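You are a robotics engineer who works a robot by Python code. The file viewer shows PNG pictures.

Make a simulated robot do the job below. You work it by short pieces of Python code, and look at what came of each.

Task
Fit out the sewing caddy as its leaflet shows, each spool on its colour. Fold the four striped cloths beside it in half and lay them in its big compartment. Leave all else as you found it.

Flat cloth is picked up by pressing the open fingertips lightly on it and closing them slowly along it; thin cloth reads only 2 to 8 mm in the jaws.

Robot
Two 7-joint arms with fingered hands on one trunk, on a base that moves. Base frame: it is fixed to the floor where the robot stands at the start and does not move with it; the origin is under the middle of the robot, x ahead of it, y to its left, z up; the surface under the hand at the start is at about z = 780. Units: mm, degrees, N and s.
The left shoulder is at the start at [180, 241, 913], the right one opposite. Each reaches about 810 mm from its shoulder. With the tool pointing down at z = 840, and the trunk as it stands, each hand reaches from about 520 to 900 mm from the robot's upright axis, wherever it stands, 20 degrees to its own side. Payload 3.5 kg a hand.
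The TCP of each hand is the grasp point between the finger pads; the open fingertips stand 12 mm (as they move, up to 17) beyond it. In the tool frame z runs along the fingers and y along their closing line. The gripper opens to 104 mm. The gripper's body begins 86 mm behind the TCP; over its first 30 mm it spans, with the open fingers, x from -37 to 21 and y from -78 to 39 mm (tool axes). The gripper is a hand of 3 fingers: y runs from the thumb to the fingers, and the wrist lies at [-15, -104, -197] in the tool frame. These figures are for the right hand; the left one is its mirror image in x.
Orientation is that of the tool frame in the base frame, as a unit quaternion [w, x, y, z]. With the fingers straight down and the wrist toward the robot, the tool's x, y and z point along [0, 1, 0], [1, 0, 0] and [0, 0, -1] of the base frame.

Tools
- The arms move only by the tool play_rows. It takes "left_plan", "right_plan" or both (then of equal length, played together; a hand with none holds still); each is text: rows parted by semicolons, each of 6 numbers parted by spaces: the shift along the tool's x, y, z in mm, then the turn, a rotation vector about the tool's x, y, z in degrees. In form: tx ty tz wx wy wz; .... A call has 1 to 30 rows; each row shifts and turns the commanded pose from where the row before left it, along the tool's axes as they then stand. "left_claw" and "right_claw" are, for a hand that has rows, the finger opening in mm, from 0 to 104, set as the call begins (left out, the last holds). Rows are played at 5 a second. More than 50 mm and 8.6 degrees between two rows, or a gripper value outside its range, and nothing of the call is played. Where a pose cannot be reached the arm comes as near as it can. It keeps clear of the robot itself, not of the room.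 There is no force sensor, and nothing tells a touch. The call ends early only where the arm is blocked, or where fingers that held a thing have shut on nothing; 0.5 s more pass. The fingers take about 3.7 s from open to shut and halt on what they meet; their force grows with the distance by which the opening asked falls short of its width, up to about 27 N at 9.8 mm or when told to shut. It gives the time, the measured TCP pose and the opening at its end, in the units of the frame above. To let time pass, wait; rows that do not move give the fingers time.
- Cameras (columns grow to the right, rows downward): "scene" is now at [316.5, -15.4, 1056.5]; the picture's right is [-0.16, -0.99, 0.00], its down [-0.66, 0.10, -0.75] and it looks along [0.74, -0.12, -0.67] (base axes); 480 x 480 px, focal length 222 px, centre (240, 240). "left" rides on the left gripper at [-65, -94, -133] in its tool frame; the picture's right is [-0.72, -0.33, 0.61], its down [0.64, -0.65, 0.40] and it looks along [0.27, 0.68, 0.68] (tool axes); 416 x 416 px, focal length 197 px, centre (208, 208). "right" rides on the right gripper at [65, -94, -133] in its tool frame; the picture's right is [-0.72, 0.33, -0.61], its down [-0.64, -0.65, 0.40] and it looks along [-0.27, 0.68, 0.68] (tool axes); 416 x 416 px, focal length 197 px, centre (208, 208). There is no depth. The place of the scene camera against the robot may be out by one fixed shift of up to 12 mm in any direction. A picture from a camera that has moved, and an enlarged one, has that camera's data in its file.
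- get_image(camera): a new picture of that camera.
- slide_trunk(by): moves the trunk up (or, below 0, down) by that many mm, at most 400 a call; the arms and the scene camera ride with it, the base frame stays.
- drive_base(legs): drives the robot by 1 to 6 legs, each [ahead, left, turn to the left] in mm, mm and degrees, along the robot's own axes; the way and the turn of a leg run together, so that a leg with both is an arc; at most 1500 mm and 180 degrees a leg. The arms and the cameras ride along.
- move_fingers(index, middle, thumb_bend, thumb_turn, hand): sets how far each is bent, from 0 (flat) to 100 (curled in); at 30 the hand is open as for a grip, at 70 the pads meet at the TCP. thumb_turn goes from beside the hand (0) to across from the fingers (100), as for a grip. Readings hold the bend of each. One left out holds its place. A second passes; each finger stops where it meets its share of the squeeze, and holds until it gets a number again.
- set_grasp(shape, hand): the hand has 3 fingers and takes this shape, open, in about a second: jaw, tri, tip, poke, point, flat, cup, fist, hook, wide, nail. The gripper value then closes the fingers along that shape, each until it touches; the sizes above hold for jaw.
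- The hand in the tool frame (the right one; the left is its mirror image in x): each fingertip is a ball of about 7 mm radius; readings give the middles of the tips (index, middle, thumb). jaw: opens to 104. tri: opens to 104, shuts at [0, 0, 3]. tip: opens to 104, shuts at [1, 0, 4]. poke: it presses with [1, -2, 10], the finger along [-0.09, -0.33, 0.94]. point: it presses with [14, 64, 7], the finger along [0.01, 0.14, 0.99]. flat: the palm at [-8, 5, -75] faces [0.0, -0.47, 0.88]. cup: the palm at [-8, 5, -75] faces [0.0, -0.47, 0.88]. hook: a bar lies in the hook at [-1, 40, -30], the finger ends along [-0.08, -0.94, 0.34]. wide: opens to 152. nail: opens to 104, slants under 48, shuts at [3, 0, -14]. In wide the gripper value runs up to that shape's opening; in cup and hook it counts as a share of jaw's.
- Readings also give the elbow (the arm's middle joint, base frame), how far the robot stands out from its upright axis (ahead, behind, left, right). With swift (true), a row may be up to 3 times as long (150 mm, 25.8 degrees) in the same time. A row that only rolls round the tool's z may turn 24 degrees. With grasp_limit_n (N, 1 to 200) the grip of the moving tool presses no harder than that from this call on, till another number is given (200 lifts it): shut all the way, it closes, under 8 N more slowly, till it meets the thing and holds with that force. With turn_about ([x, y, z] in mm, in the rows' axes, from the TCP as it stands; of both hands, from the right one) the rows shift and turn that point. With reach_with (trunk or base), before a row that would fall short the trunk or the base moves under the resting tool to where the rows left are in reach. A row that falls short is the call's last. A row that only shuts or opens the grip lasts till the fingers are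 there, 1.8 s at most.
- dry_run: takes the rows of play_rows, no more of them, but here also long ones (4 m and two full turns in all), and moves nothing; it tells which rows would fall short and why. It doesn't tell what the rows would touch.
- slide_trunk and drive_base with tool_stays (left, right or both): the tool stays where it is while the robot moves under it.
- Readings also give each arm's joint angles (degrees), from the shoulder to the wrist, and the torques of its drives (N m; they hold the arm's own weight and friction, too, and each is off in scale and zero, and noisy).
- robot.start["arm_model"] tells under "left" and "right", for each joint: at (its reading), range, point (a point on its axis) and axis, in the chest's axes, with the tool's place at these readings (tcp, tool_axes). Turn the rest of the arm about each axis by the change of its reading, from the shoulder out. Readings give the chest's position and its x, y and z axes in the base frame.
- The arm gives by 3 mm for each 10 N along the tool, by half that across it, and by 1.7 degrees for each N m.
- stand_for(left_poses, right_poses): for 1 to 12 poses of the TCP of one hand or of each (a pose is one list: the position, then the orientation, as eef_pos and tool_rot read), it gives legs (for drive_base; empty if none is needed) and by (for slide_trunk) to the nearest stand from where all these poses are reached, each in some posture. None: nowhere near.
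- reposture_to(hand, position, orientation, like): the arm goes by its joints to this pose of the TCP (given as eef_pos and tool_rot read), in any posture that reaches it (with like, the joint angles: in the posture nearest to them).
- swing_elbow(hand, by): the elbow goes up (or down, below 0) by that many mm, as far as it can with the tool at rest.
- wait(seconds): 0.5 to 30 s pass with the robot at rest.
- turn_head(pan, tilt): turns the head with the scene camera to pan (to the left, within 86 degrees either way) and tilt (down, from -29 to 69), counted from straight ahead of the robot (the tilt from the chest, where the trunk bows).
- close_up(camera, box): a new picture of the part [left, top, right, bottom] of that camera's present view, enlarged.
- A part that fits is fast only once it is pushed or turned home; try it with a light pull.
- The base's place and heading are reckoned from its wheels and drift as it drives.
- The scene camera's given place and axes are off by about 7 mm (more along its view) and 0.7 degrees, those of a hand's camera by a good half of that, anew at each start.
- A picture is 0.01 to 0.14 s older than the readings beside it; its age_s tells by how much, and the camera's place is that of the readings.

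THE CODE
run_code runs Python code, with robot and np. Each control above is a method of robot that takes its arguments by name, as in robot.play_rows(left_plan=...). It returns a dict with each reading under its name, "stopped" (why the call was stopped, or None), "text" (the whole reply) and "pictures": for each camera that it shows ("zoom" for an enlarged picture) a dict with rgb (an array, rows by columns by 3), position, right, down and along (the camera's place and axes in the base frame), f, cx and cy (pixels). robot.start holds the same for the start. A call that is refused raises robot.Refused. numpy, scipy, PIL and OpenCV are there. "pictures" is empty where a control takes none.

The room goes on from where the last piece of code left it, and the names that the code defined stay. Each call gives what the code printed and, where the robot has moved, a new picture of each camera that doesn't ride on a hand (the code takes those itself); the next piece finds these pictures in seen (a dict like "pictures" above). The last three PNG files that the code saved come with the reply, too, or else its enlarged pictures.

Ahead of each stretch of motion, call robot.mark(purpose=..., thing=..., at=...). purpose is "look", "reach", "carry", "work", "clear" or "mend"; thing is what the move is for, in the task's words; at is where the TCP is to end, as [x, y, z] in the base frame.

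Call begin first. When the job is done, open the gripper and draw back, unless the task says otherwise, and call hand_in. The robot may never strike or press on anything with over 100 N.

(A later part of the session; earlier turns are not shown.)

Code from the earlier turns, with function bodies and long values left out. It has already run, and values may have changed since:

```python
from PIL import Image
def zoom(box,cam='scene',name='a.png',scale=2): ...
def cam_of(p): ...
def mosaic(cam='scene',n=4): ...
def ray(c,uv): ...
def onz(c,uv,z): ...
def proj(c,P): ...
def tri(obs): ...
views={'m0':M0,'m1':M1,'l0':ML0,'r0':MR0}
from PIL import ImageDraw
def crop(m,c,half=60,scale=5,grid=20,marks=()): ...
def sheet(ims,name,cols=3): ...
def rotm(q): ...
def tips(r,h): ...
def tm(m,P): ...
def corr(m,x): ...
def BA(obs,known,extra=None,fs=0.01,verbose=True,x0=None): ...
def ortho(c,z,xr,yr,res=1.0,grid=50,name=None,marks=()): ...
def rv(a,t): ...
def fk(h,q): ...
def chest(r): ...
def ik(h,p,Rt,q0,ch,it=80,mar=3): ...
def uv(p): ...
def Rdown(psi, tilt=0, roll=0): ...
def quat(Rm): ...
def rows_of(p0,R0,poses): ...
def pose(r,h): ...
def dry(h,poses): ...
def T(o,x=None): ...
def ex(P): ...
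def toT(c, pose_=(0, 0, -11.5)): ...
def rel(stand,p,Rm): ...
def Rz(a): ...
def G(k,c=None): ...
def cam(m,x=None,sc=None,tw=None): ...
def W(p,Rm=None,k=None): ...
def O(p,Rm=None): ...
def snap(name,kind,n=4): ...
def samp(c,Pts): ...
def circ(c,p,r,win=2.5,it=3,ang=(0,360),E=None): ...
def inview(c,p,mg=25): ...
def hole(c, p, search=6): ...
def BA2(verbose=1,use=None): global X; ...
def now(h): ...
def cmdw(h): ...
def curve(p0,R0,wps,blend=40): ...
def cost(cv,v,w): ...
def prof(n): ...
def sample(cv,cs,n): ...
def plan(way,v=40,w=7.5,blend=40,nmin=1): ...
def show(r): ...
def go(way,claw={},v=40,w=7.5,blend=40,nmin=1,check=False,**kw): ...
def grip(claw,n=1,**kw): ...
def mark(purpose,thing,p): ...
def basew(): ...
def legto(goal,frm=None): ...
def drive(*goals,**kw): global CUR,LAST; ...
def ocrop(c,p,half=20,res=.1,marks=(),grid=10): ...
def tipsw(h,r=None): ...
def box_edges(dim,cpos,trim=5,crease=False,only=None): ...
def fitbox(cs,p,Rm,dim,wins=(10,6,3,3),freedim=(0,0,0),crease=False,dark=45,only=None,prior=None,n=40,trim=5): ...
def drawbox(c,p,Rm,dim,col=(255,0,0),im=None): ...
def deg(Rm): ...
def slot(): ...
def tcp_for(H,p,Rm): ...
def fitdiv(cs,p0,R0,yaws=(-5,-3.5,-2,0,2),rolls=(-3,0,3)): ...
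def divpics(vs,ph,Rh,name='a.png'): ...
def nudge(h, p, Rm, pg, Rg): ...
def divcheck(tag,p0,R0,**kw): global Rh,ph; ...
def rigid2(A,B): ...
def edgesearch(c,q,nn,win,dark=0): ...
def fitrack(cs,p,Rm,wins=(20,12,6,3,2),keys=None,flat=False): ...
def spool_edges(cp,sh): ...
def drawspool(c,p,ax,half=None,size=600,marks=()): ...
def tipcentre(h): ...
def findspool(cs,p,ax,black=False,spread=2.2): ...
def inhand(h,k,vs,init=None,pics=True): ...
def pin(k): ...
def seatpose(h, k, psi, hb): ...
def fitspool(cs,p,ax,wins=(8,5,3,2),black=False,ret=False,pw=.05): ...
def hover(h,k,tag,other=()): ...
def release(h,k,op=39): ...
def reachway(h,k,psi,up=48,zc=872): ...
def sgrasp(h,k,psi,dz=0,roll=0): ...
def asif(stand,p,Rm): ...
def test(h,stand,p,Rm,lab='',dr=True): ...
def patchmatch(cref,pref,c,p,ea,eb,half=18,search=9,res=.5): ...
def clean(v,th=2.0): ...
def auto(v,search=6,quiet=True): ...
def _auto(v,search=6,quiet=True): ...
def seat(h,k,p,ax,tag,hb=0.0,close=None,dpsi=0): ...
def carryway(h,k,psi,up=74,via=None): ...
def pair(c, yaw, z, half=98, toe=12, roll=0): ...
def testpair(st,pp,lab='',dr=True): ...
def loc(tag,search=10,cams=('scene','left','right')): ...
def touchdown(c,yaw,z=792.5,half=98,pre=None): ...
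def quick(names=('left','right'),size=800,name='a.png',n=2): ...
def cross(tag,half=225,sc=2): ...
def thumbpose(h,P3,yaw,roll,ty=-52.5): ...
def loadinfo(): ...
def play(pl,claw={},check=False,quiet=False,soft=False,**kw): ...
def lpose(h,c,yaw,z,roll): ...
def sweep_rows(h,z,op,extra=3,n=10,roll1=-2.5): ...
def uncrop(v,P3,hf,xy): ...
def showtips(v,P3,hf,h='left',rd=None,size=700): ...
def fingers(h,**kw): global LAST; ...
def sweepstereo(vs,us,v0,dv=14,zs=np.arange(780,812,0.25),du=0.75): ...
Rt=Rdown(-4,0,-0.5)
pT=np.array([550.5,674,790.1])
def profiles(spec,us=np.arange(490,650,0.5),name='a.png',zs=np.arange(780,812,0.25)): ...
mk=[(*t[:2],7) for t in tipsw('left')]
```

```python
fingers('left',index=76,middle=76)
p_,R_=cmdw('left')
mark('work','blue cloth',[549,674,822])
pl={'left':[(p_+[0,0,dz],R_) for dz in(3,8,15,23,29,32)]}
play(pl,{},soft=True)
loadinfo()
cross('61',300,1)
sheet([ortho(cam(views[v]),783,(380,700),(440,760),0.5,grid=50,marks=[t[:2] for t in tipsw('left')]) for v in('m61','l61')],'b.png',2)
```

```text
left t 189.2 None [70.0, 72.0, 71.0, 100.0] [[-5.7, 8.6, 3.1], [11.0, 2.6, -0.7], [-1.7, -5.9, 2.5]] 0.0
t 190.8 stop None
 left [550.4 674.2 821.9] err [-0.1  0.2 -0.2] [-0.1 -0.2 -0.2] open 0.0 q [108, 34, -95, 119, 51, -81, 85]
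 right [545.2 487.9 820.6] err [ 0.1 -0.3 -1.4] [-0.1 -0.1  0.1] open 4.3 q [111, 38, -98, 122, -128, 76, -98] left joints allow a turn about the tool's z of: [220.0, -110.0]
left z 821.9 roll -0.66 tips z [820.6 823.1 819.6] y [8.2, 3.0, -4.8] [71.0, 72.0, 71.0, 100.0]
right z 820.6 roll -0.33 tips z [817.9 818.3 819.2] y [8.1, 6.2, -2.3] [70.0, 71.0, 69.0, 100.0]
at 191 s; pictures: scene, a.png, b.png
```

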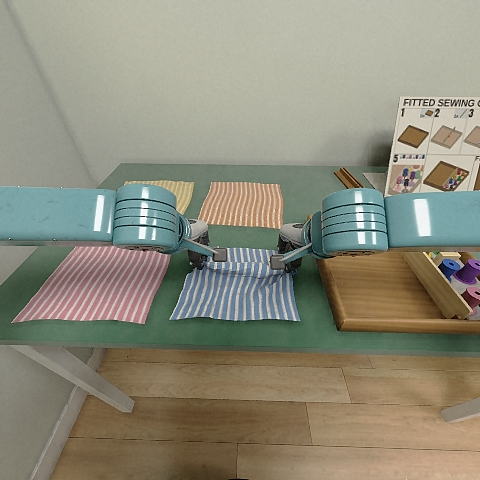

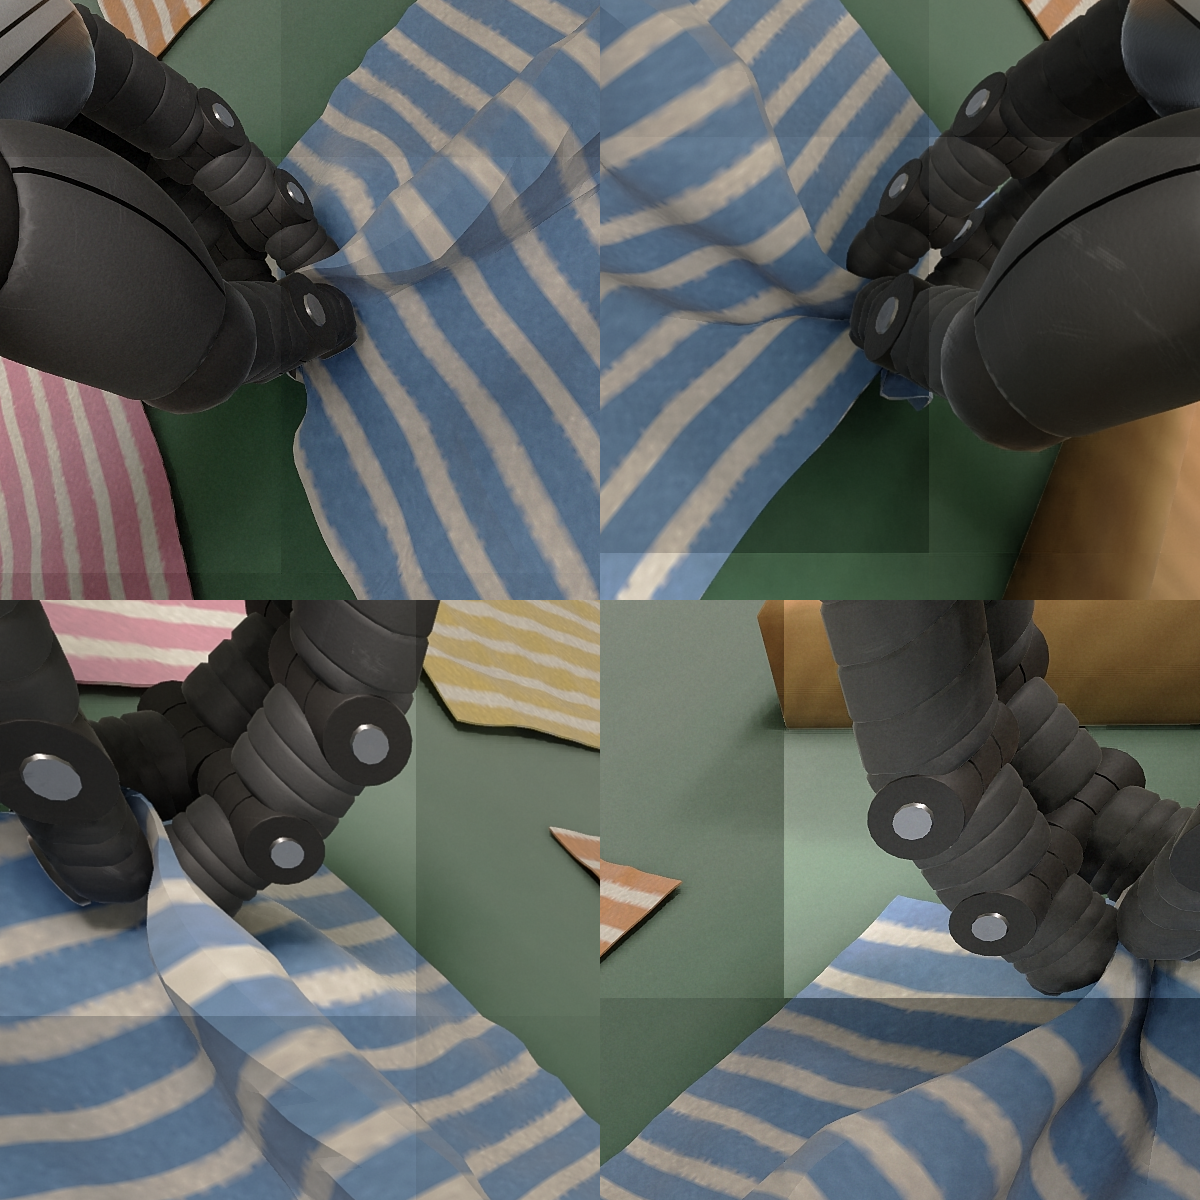

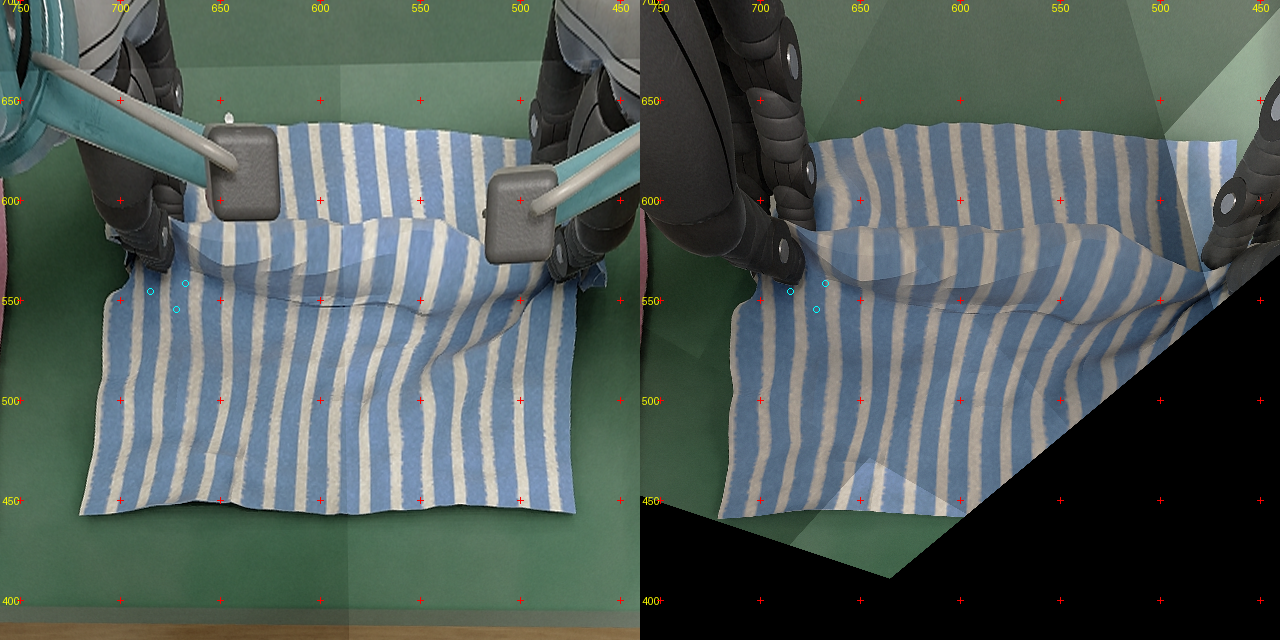

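```python
pp=pair((540,582),0,945,half=97,toe=10)
mark('work','blue cloth',[540,582,945])
go({h:[pp[h]] for h in pp},v=22,nmin=6,soft=True)
snap('m62','scene'); snap('l62','left'); snap('r62','right')
Image.fromarray(views['m62']['rgb']).resize((1100,1100),Image.LANCZOS).save('a.png')
sheet([Image.fromarray(views[v]['rgb']).resize((800,800),Image.LANCZOS) for v in('l62','r62')],'b.png',2)
for st in((95,590,-38),(90,600,-42)):
    testpair(st,pair((578,392),-90,945,half=98,toe=10),f'{st} top')
    testpair(st,pair((578,268),-90,806,half=98,toe=10,roll=20),f'{st} end')
```

```text
t 192.6 stop None
 left [540.  679.2 944.9] err [-0.   0.2 -0.1] [-0.1  0.1  0.2] open 0.0 q [121, 36, -85, 118, 71, -85, 72]
 right [540.  485.  944.2] err [-0.   0.  -0.8] [ 0.1 -0.3 -0. ] open 4.3 q [123, 38, -87, 120, -108, 84, -107] left joints allow a turn about the tool's z of: [200.0, -140.0] right joints allow a turn about the tool's z of: [310.0, -40.0]
(95, 590, -38) top 
   left rel [580. 202. 945.] e 0 q [117, 53, -85, 94, 110, -68, -20] elbow [ 637.  754. 1076.]
   right rel [425.  81. 945.] e 0 q [135, -15, -91, 91, -85, 112, -38] elbow [ 307.  251. 1169.]
   every row is in reach
(95, 590, -38) end 
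   left rel [656. 104. 806.] e 0 q [107, 15, -92, 51, 102, -74, -26] elbow [ 606.  555. 1034.]
   right rel [502. -17. 806.] e 0 q [108, 15, -93, 104, -105, 96, -49] elbow [ 247.   99. 1041.]
   every row is in reach
(90, 600, -42) top 
   left rel [575. 238. 945.] e 0 q [118, 58, -85, 96, 110, -68, -20] elbow [ 638.  754. 1075.]
   right rel [429. 106. 945.] e 0 q [133, -19, -90, 85, -89, 112, -43] elbow [ 287.  263. 1160.]
   every row is in reach
(90, 600, -42) end 
   left rel [658. 145. 806.] e 0 q [107, 21, -93, 54, 102, -73, -25] elbow [ 613.  558. 1036.]
   right rel [512.  14. 806.] e 0 q [108, 10, -93, 97, -105, 94, -54] elbow [ 230.  119. 1041.]
   every row is in reach
at 194 s; pictures: scene, a.png, b.png
```

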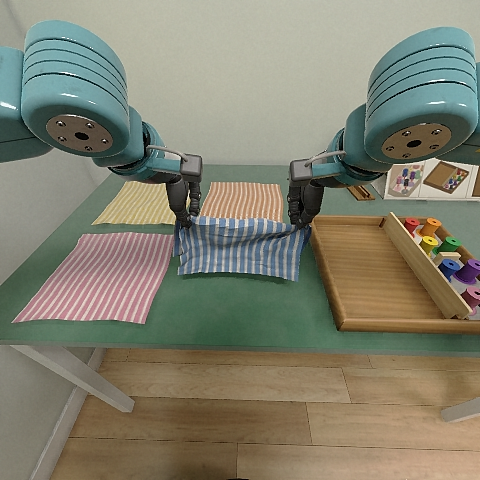

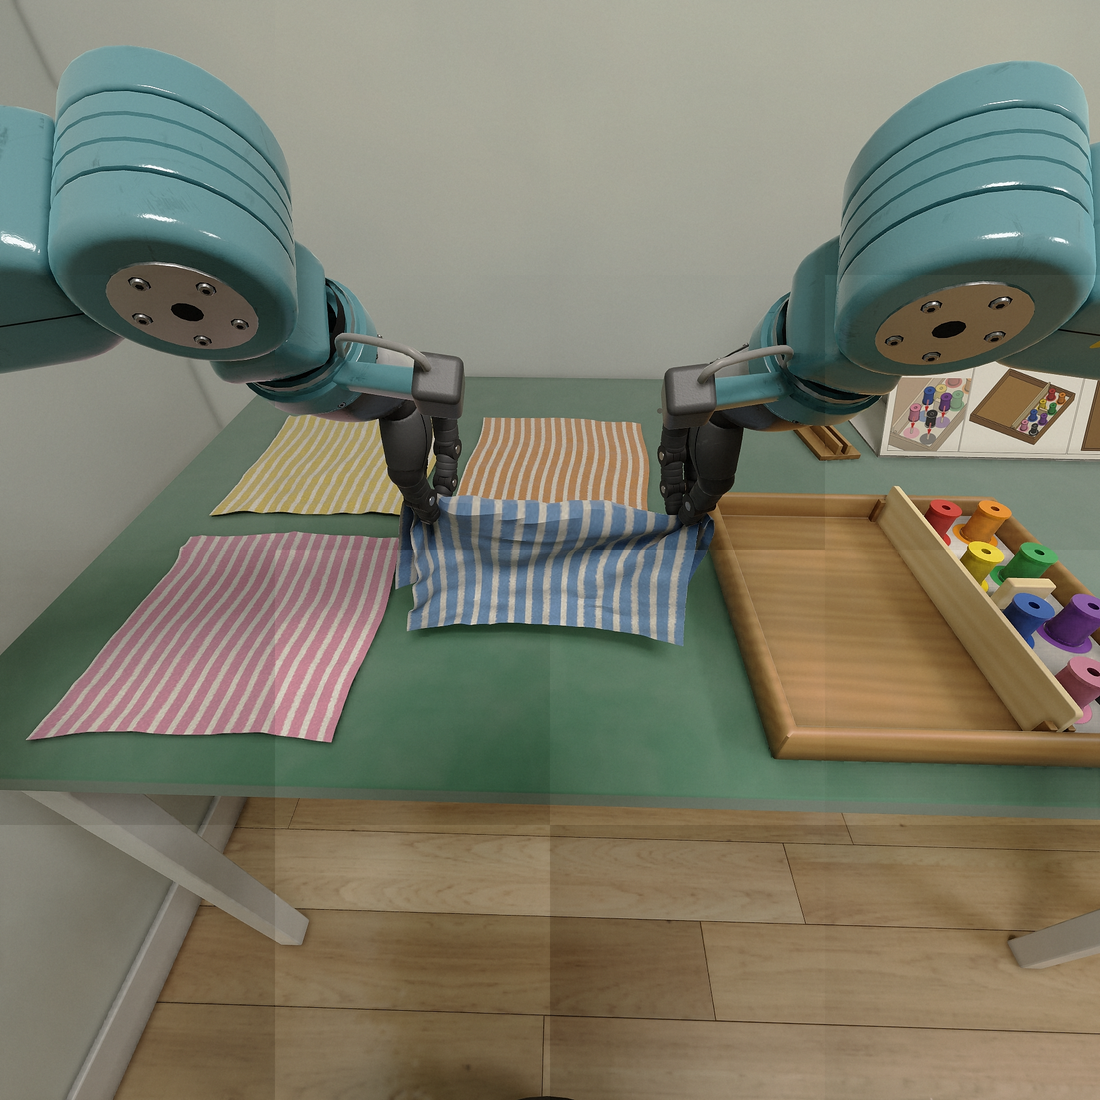

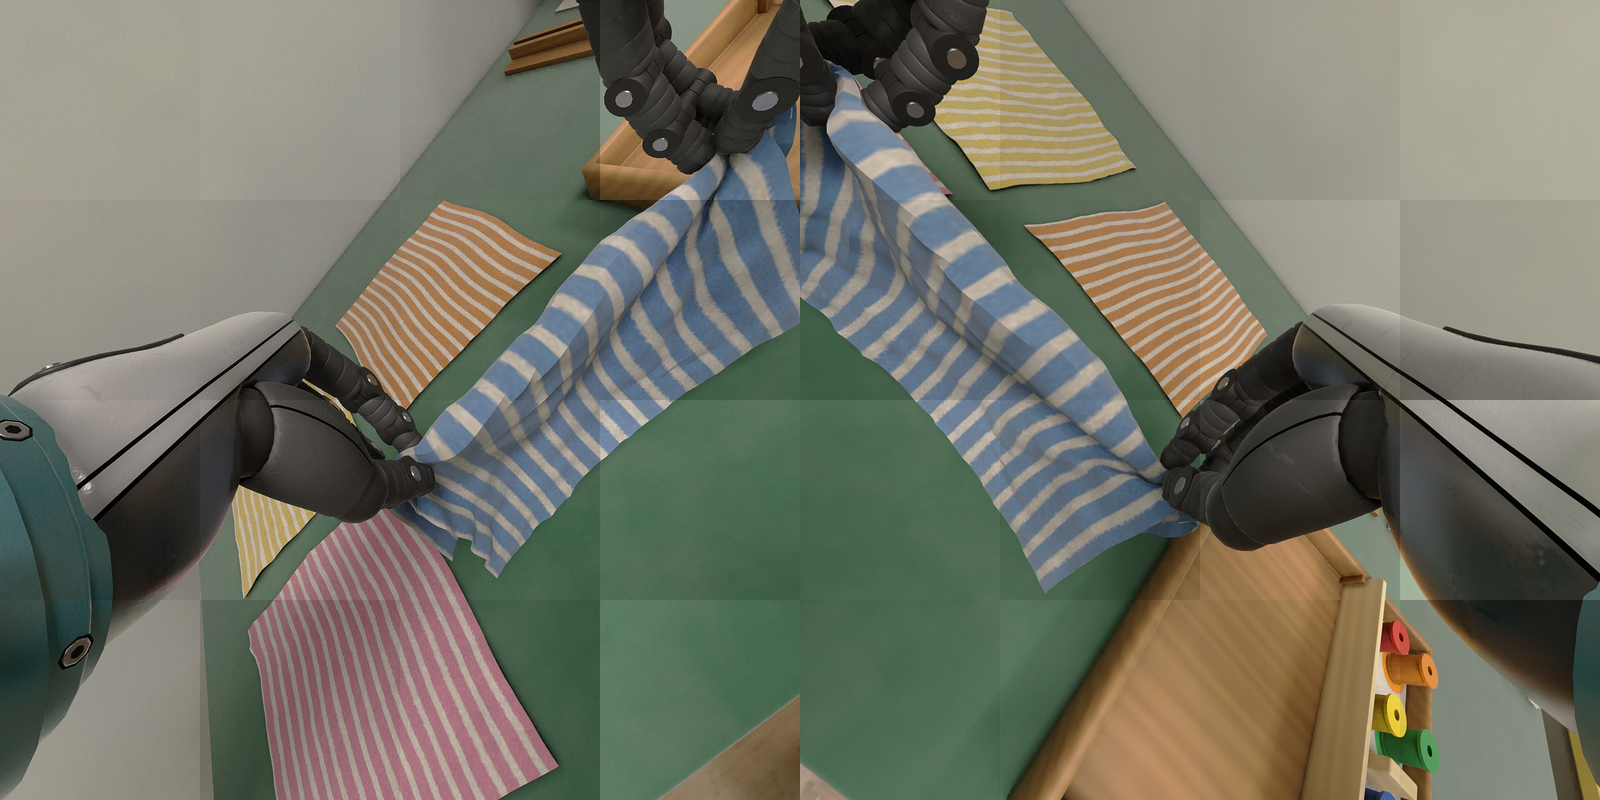

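```python
k=1920/1100; k2=1664/800
print('NL',tri([(cam(views['m62']),np.array([408,629])*k),(cam(views['l62']),np.array([497,577])*k2)]))
print('NR',tri([(cam(views['m62']),np.array([683,645])*k),(cam(views['r62']),np.array([245,592])*k2)]))
print('FL',tri([(cam(views['m62']),np.array([396,588])*k),(cam(views['l62']),np.array([453,559])*k2)]))
sheet([crop(views['m62'],np.array([430,570])*k,150,2,0),crop(views['m62'],np.array([680,570])*k,150,2,0),crop(views['l62'],np.array([450,510])*k2,150,2,0),crop(views['r62'],np.array([330,530])*k2,200,2,0).resize((600,600))],'a.png',2)
```

```text
NL (array([519.9, 714.3, 822. ]), [0.2, 0.2])
NR (array([498.8, 476.4, 832.8]), [0.2, 0.2])
FL (array([531.8, 719. , 862.1]), [0.6, 0.6])
at 194 s; pictures: a.png
```

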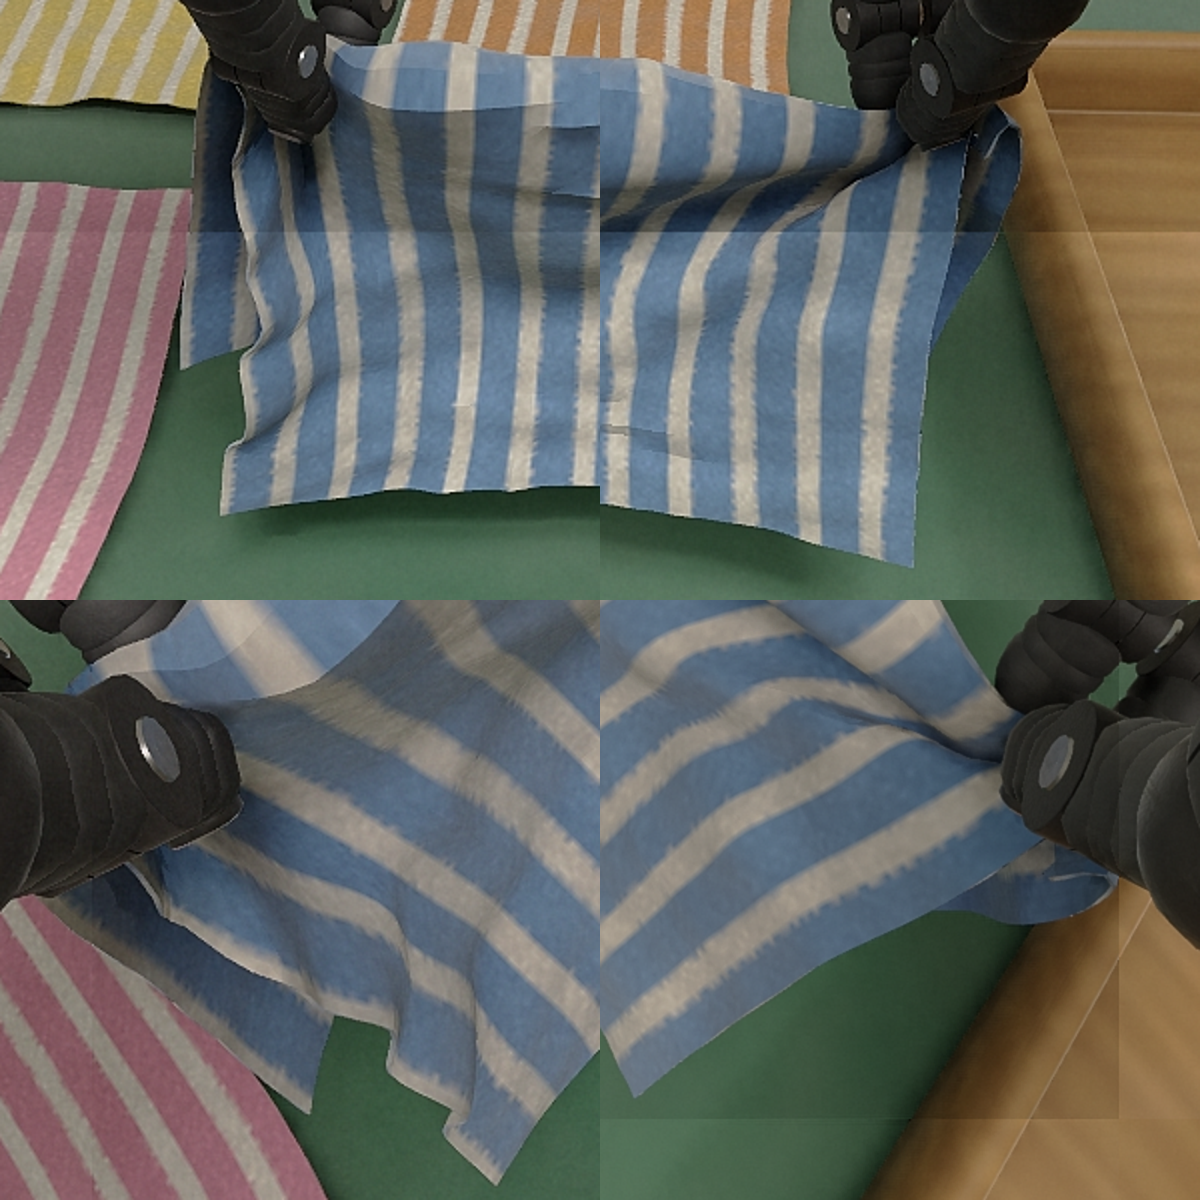

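```python
def carried(st,c,yaw):
    # where a pair pose (c,yaw) wanted at stand st is while the base still stands here
    b=basew(); r=Rz(-st[2])@np.array([c[0]-st[0],c[1]-st[1],0]); w=Rz(b[2])@r+[b[0],b[1],0]
    return w[:2],yaw-st[2]+b[2]
def pairrows(keys,v=30,w=7,blend=25,nmin=3,half=97,toe=10,off=None):
    # keys: list of (cu,cv,z,yaw,roll); first is the start
    K=np.array(keys,float); pts=[K[0]]; sc=np.array([1,1,1,v/w,v/w])
    L=[np.linalg.norm((K[i+1]-K[i])*sc) for i in range(len(K)-1)]; b=[0]+[min(blend,.45*L[i-1],.45*L[i]) for i in range(1,len(L))]+[0]; out=[]
    for i in range(len(L)):
        for s in np.linspace(b[i]/L[i],1-b[i+1]/L[i],40): out.append(K[i]+(K[i+1]-K[i])*s)
        if i<len(L)-1:
            for s in np.linspace(0,1,22)[1:-1]:
                a=K[i]+(K[i+1]-K[i])*(1-(1-s)*b[i+1]/L[i]); c=K[i+1]+(K[i+2]-K[i+1])*s*b[i+1]/L[i+1]; out.append(a+(c-a)*s)
    out=np.array(out); d=np.diff(out,axis=0)
    cs=np.r_[0,np.cumsum(np.maximum((np.linalg.norm(d[:,:3],axis=1)+np.radians(abs(d[:,3]))*half*0.7)/v,np.hypot(d[:,3],d[:,4])/w))]
    n=nmin
    while prof(n).sum()<cs[-1]: n+=1
    pl={'left':[],'right':[]}
    for s in np.cumsum(prof(n))/prof(n).sum()*cs[-1]:
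        k=[np.interp(s,cs,out[:,j]) for j in range(5)]; pp=pair(k[:2],k[3],k[2],half,toe,k[4])
        for h in pl: pl[h].append(pp[h])
    return pl
PST=(95,590,-38)
c_,y_=carried(PST,(578,290),-90); print(c_,y_)
pl=pairrows([(540,582,945,0,0),(*c_,958,y_,0)],v=32,w=7)
print(play(pl,check=True)); print(legto(PST))
testpair(PST,pair((578,235),-90,930,half=97,toe=10),'touch'); testpair(PST,pair((578,310),-90,830,half=97,toe=10,roll=-20),'end')
```

```text
[569.8 650.5] -51.433750870799685
9 rows: ['every row is in reach']
True
[84.78657196590457, 35.25319726097157, -38.566249129200315]
touch 
   left rel [676.  77. 930.] e 0 q [113, 23, -83, 62, 105, -67, -24] elbow [ 623.  596. 1073.]
   right rel [523. -42. 930.] e 0 q [125, 9, -92, 101, -101, 112, -52] elbow [ 257.  130. 1130.]
   every row is in reach
end 
   left rel [629. 136. 830.] e 0 q [101, 51, -93, 94, 112, -30, -35] elbow [ 641.  741. 1015.]
   right rel [477.  17. 830.] e 0 q [124, -18, -113, 95, -100, 112, -31] elbow [ 329.  253. 1109.]
   every row is in reach
at 194 s; pictures: scene
```

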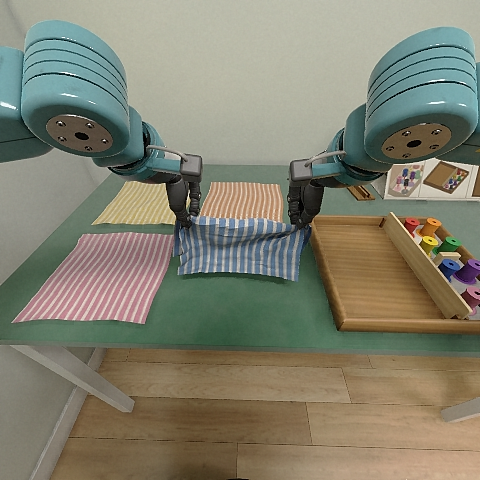

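```python
mark('carry','blue cloth',[578,290,958])
play(pl,soft=True)
drive(PST)
loc('63')
Image.fromarray(views['m63']['rgb']).resize((1100,1100),Image.LANCZOS).save('a.png')
sheet([Image.fromarray(views[v]['rgb']).resize((800,800),Image.LANCZOS) for v in('l63','r63')],'b.png',2)
print(now('left')[0],now('right')[0])
```

```text
t 196.3 stop None
 left [645.5 711.1 958.2] err [-0.1  0.1  0.2] [-0.   0.1  0.1] open 0.0 q [113, 33, -76, 75, 102, -73, -19]
 right [493.6 589.7 956.8] err [-0.3 -0.3 -1.2] [-0.2 -0.3  0.2] open 4.3 q [141, 0, -101, 98, -84, 102, -48] left joints allow a turn about the tool's z of: [40.0, -150.0] right joints allow a turn about the tool's z of: [250.0, -110.0]
t 198.9 stop None
 left [672.4 289.  958.3] err [0. 0. 0.] [0. 0. 0.] open 0.0 q [113, 33, -76, 75, 102, -73, -19]
 right [478.1 289.  956.9] err [0. 0. 0.] [0. 0. 0.] open 4.3 q [141, 0, -101, 98, -84, 102, -48]
base [ 92.2 590.7 -37.9] [276.6, 466.4, 1042.7] [690.0, 240.0, 450.0, 300.0]
base [ 92.3 588.  -37.9] [-2.9  9.3  0.2] {'m63': 9, 'l63': 8, 'r63': 10}
[672.9 287.1 958.3] [478.6 286.8 956.9]
at 201 s; pictures: scene, a.png, b.png
```

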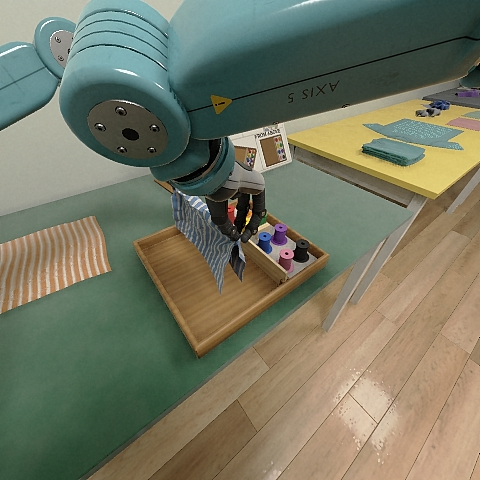

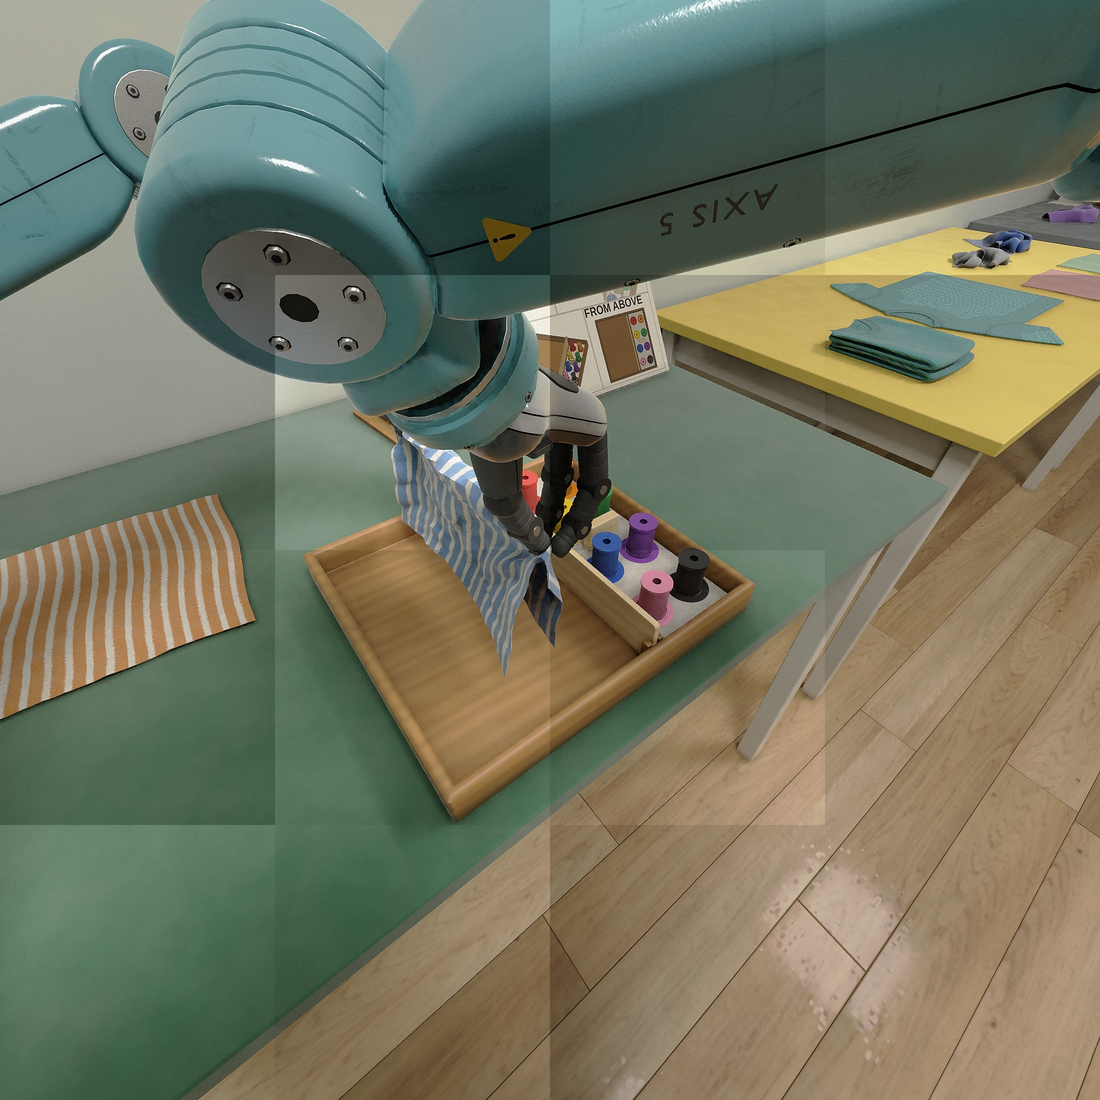

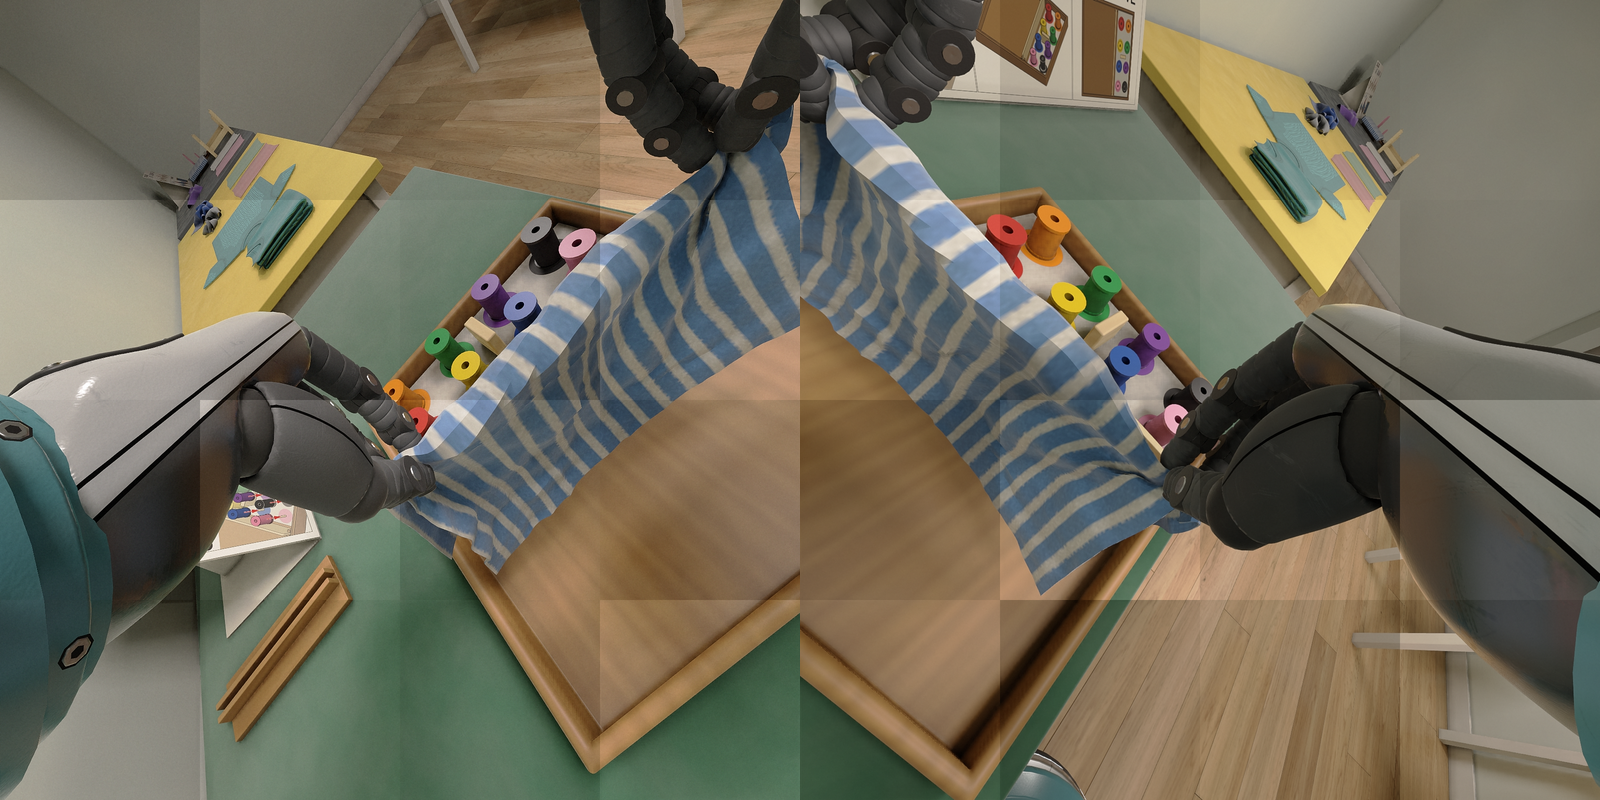

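```python
cm=cam(views['m63'])
print('NR',tri([(cm,np.array([504,677])*k),(cam(views['r63']),np.array([241,595])*k2)]))
print('NL',tri([(cm,np.array([402,520])*k),(cam(views['l63']),np.array([498,575])*k2)]))
d=ray(cm,np.array([555,647])*k)
for u in(445,455,465,475,485): P_=cm['position']+d*(u-cm['position'][0])/d[0]; print(P_, np.linalg.norm(P_-now('right')[0]))
crop(views['m63'],np.array([520,600])*k,170,3,0).save('a.png')
# near layer's hem from the two hand cameras
ims=[]
cl,cr=cam(views['l63']),cam(views['r63'])
for a_ in((520,548),(570,493),(620,437),(700,385),(760,348)):
    dl=ray(cl,np.array(a_)*k2); print(a_,[ (np.round(cl['position']+dl*(z-cl['position'][2])/dl[2]).tolist(), np.round(proj(cr,cl['position']+dl*(z-cl['position'][2])/dl[2])/k2).tolist()) for z in(835,845,855)])
```

```text
NR (array([471. , 331. , 844.3]), [1.2, 1.2])
NL (array([708. , 305.2, 832.3]), [0.2, 0.2])
[445.  303.5 886.4] 79.8238065180869
[455.  295.4 869.1] 91.35088577429192
[465.  287.3 851.7] 106.08387744219887
[475.  279.1 834.3] 122.87495371843768
[485.  271.  816.9] 140.9907086518751
(520, 548) [([683.0, 303.0, 835.0], [-9.0, 291.0]), ([681.0, 307.0, 845.0], [-16.0, 285.0]), ([679.0, 310.0, 855.0], [-24.0, 279.0])]
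(570, 493) [([634.0, 300.0, 835.0], [69.0, 358.0]), ([633.0, 304.0, 845.0], [62.0, 353.0]), ([633.0, 308.0, 855.0], [55.0, 347.0])]
(620, 437) [([586.0, 297.0, 835.0], [138.0, 417.0]), ([587.0, 301.0, 845.0], [132.0, 412.0]), ([589.0, 305.0, 855.0], [126.0, 407.0])]
(700, 385) [([533.0, 308.0, 835.0], [188.0, 493.0]), ([537.0, 311.0, 845.0], [182.0, 488.0]), ([540.0, 315.0, 855.0], [176.0, 483.0])]
(760, 348) [([499.0, 316.0, 835.0], [218.0, 543.0]), ([504.0, 319.0, 845.0], [213.0, 539.0]), ([509.0, 322.0, 855.0], [208.0, 534.0])]
at 201 s; pictures: a.png
```

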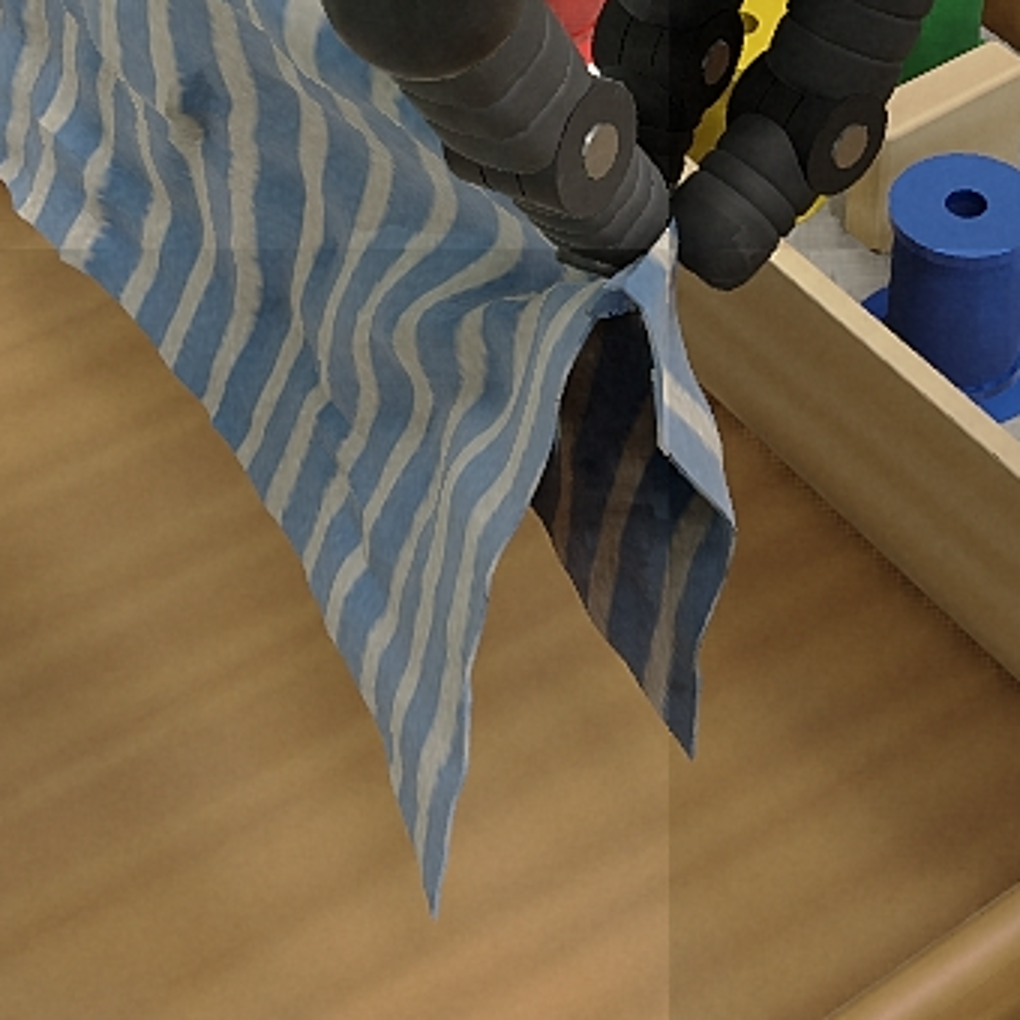

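```python
def lay(h,u,v,z,roll=0,toe=10): return np.array([u,v,z],float),pair((0,0),-90,0,97,toe,roll)[h][1]
UL,UR=661.5,467.5
way={'left':[lay('left',UL,226,945),lay('left',UL,226,916),lay('left',UL,292,903,-5)],
     'right':[lay('right',UR,216,945),lay('right',UR,216,905),lay('right',UR,286,898,-5)]}
mark('carry','blue cloth',[564,289,900])
pl=plan(way,v=16,blend=14)
if play(pl,check=True): play(pl,soft=True)
def look3(tag,P3,hf=200):
    snap('m'+tag,'scene'); snap('l'+tag,'left'); snap('r'+tag,'right')
    c=cam(views['m'+tag]); crop(views['m'+tag],np.clip(proj(c,np.array(P3,float)),300,1620),300,2,0).save('a.png')
    sheet([Image.fromarray(views[v+tag]['rgb']).resize((800,800),Image.LANCZOS) for v in'lr'],'b.png',2)
look3('64',[560,300,820])
```

```text
13 rows: ['every row is in reach']
t 203.7 stop None
 left [661.3 291.2 902.7] err [-0.2 -0.8 -0.3] [ 0.1  0.2 -0.1] open 0.0 q [104, 39, -76, 86, 98, -62, -17]
 right [467.3 285.5 897.8] err [-0.2 -0.5 -0.2] [ 0.2  0.1 -0.1] open 4.3 q [135, -2, -105, 104, -90, 103, -39] left joints allow a turn about the tool's z of: [70.0, -180.0] right joints allow a turn about the tool's z of: [260.0, -110.0]
at 204 s; pictures: scene, a.png, b.png
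```

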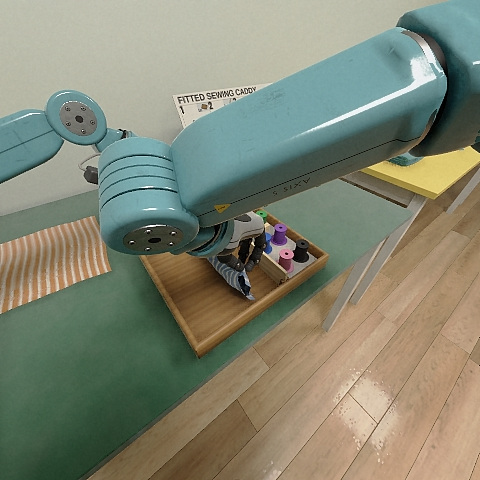

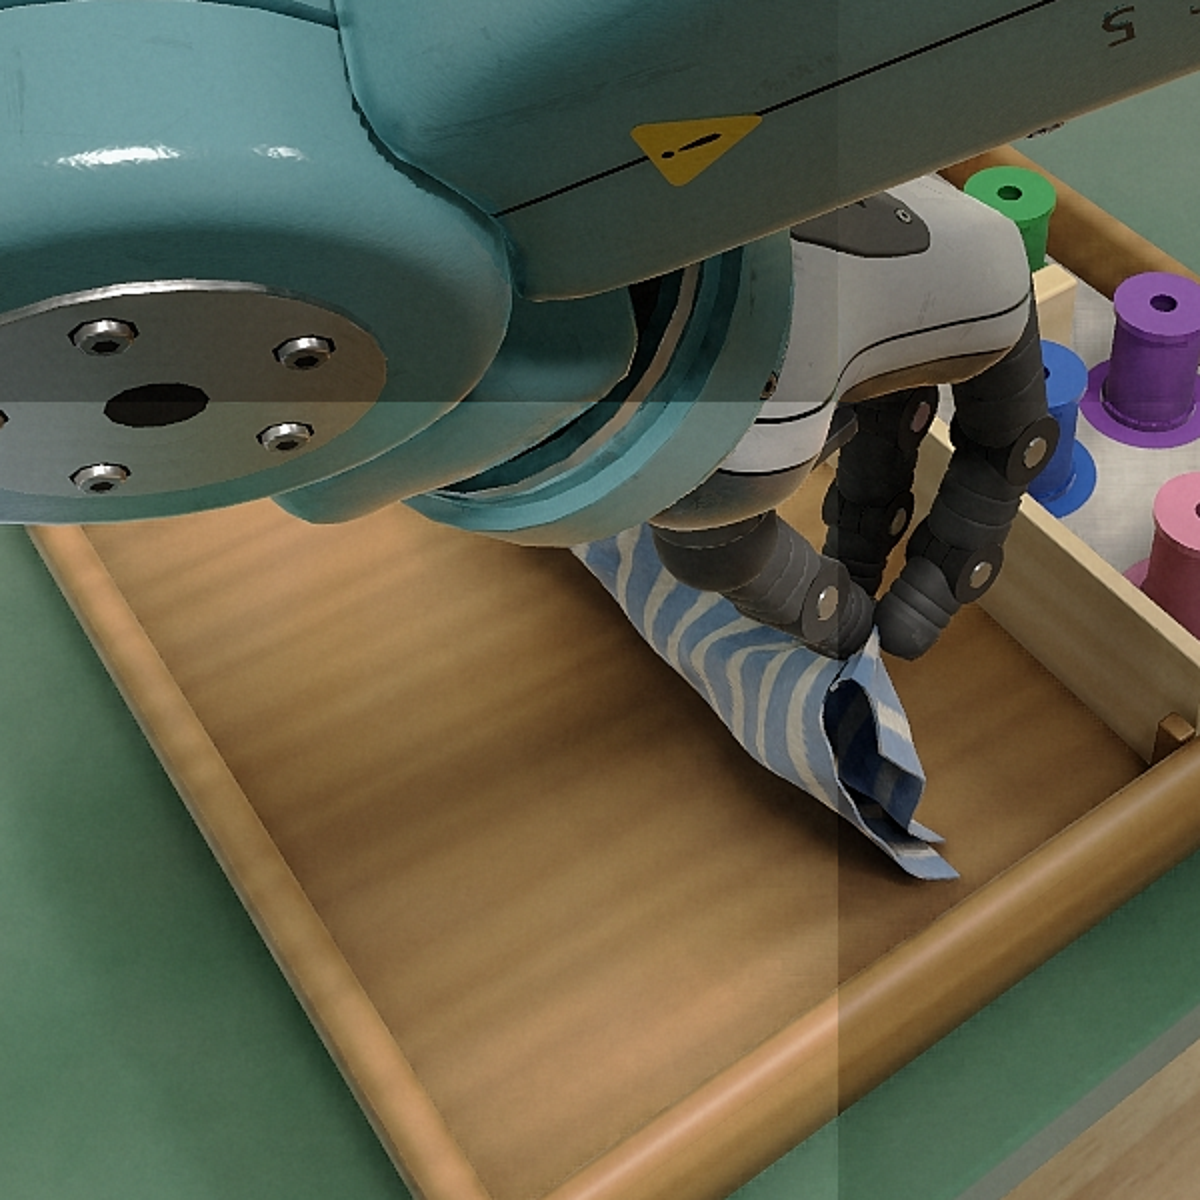

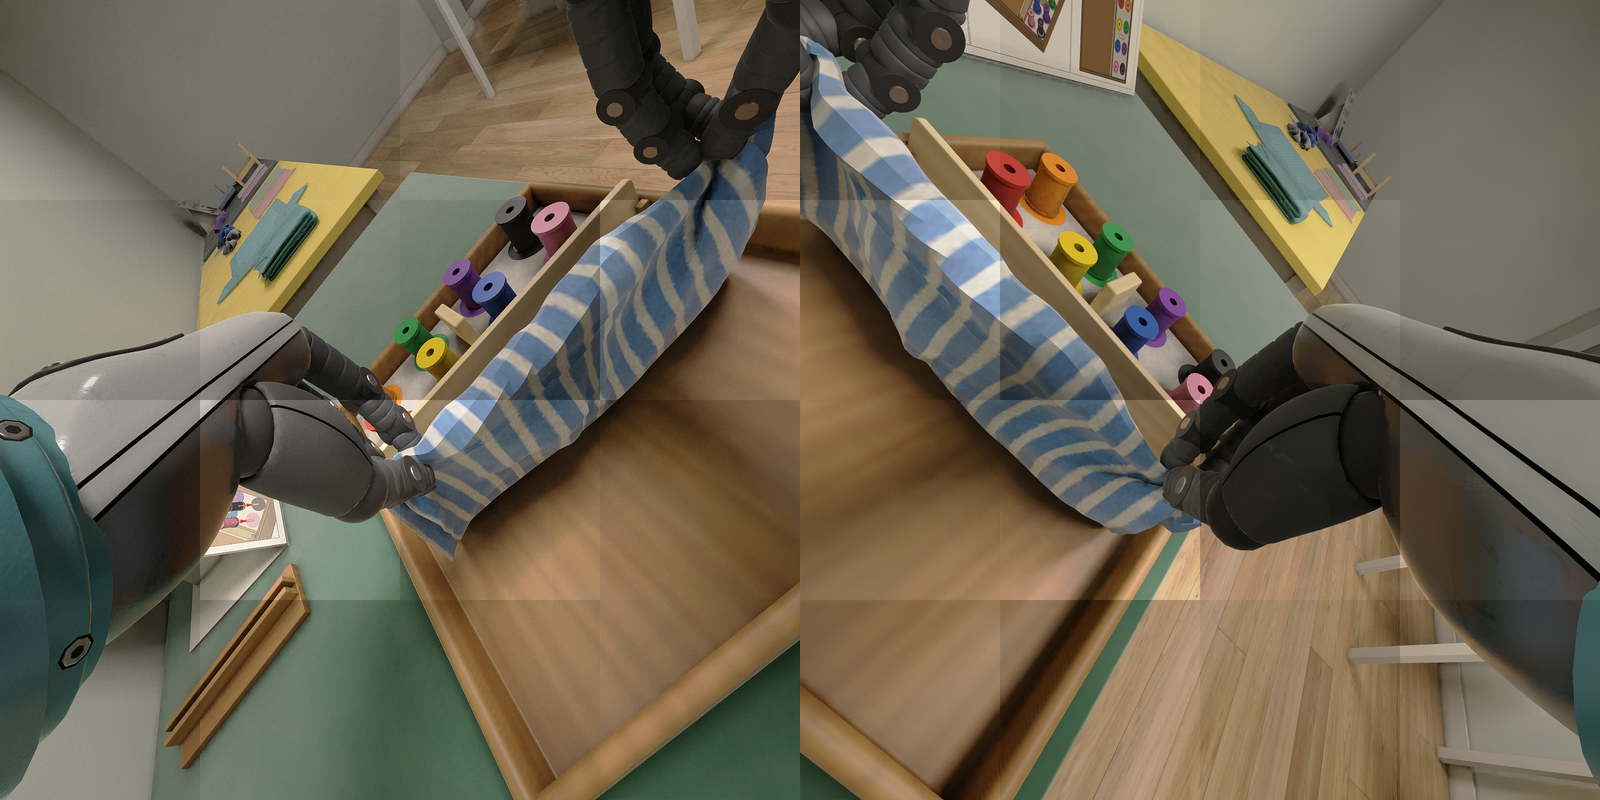

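```python
def a2px(tag,P3,xy):
    c=cam(views['m'+tag]); q=np.clip(proj(c,np.array(P3,float)),300,1620); return np.array([int(q[0]-300),int(q[1]-300)])+np.array(xy)/2
cm=cam(views['m64'])
print('NR',onz(cm,a2px('64',[560,300,820],(959,877)),794),'FR',onz(cm,a2px('64',[560,300,820],(945,840)),798))
crop(views['l64'],np.array([440,510])*k2,130,4,0).save('a.png')
cl=cam(views['l64'])
for P_ in([696,245,793],[696,260,793],[696,280,793],[700,298,820]): print(P_,(proj(cl,np.array(P_,float))-(np.array([440,510])*k2-130))*4)
```

```text
NR [449.4 267.5 794. ] FR [457.8 265.2 798. ]
[696, 245, 793] [573.7 541.4]
[696, 260, 793] [655.7 664.9]
[696, 280, 793] [776.2 846.6]
[700, 298, 820] [ 673.5 1003.1]
at 204 s; pictures: a.png
```

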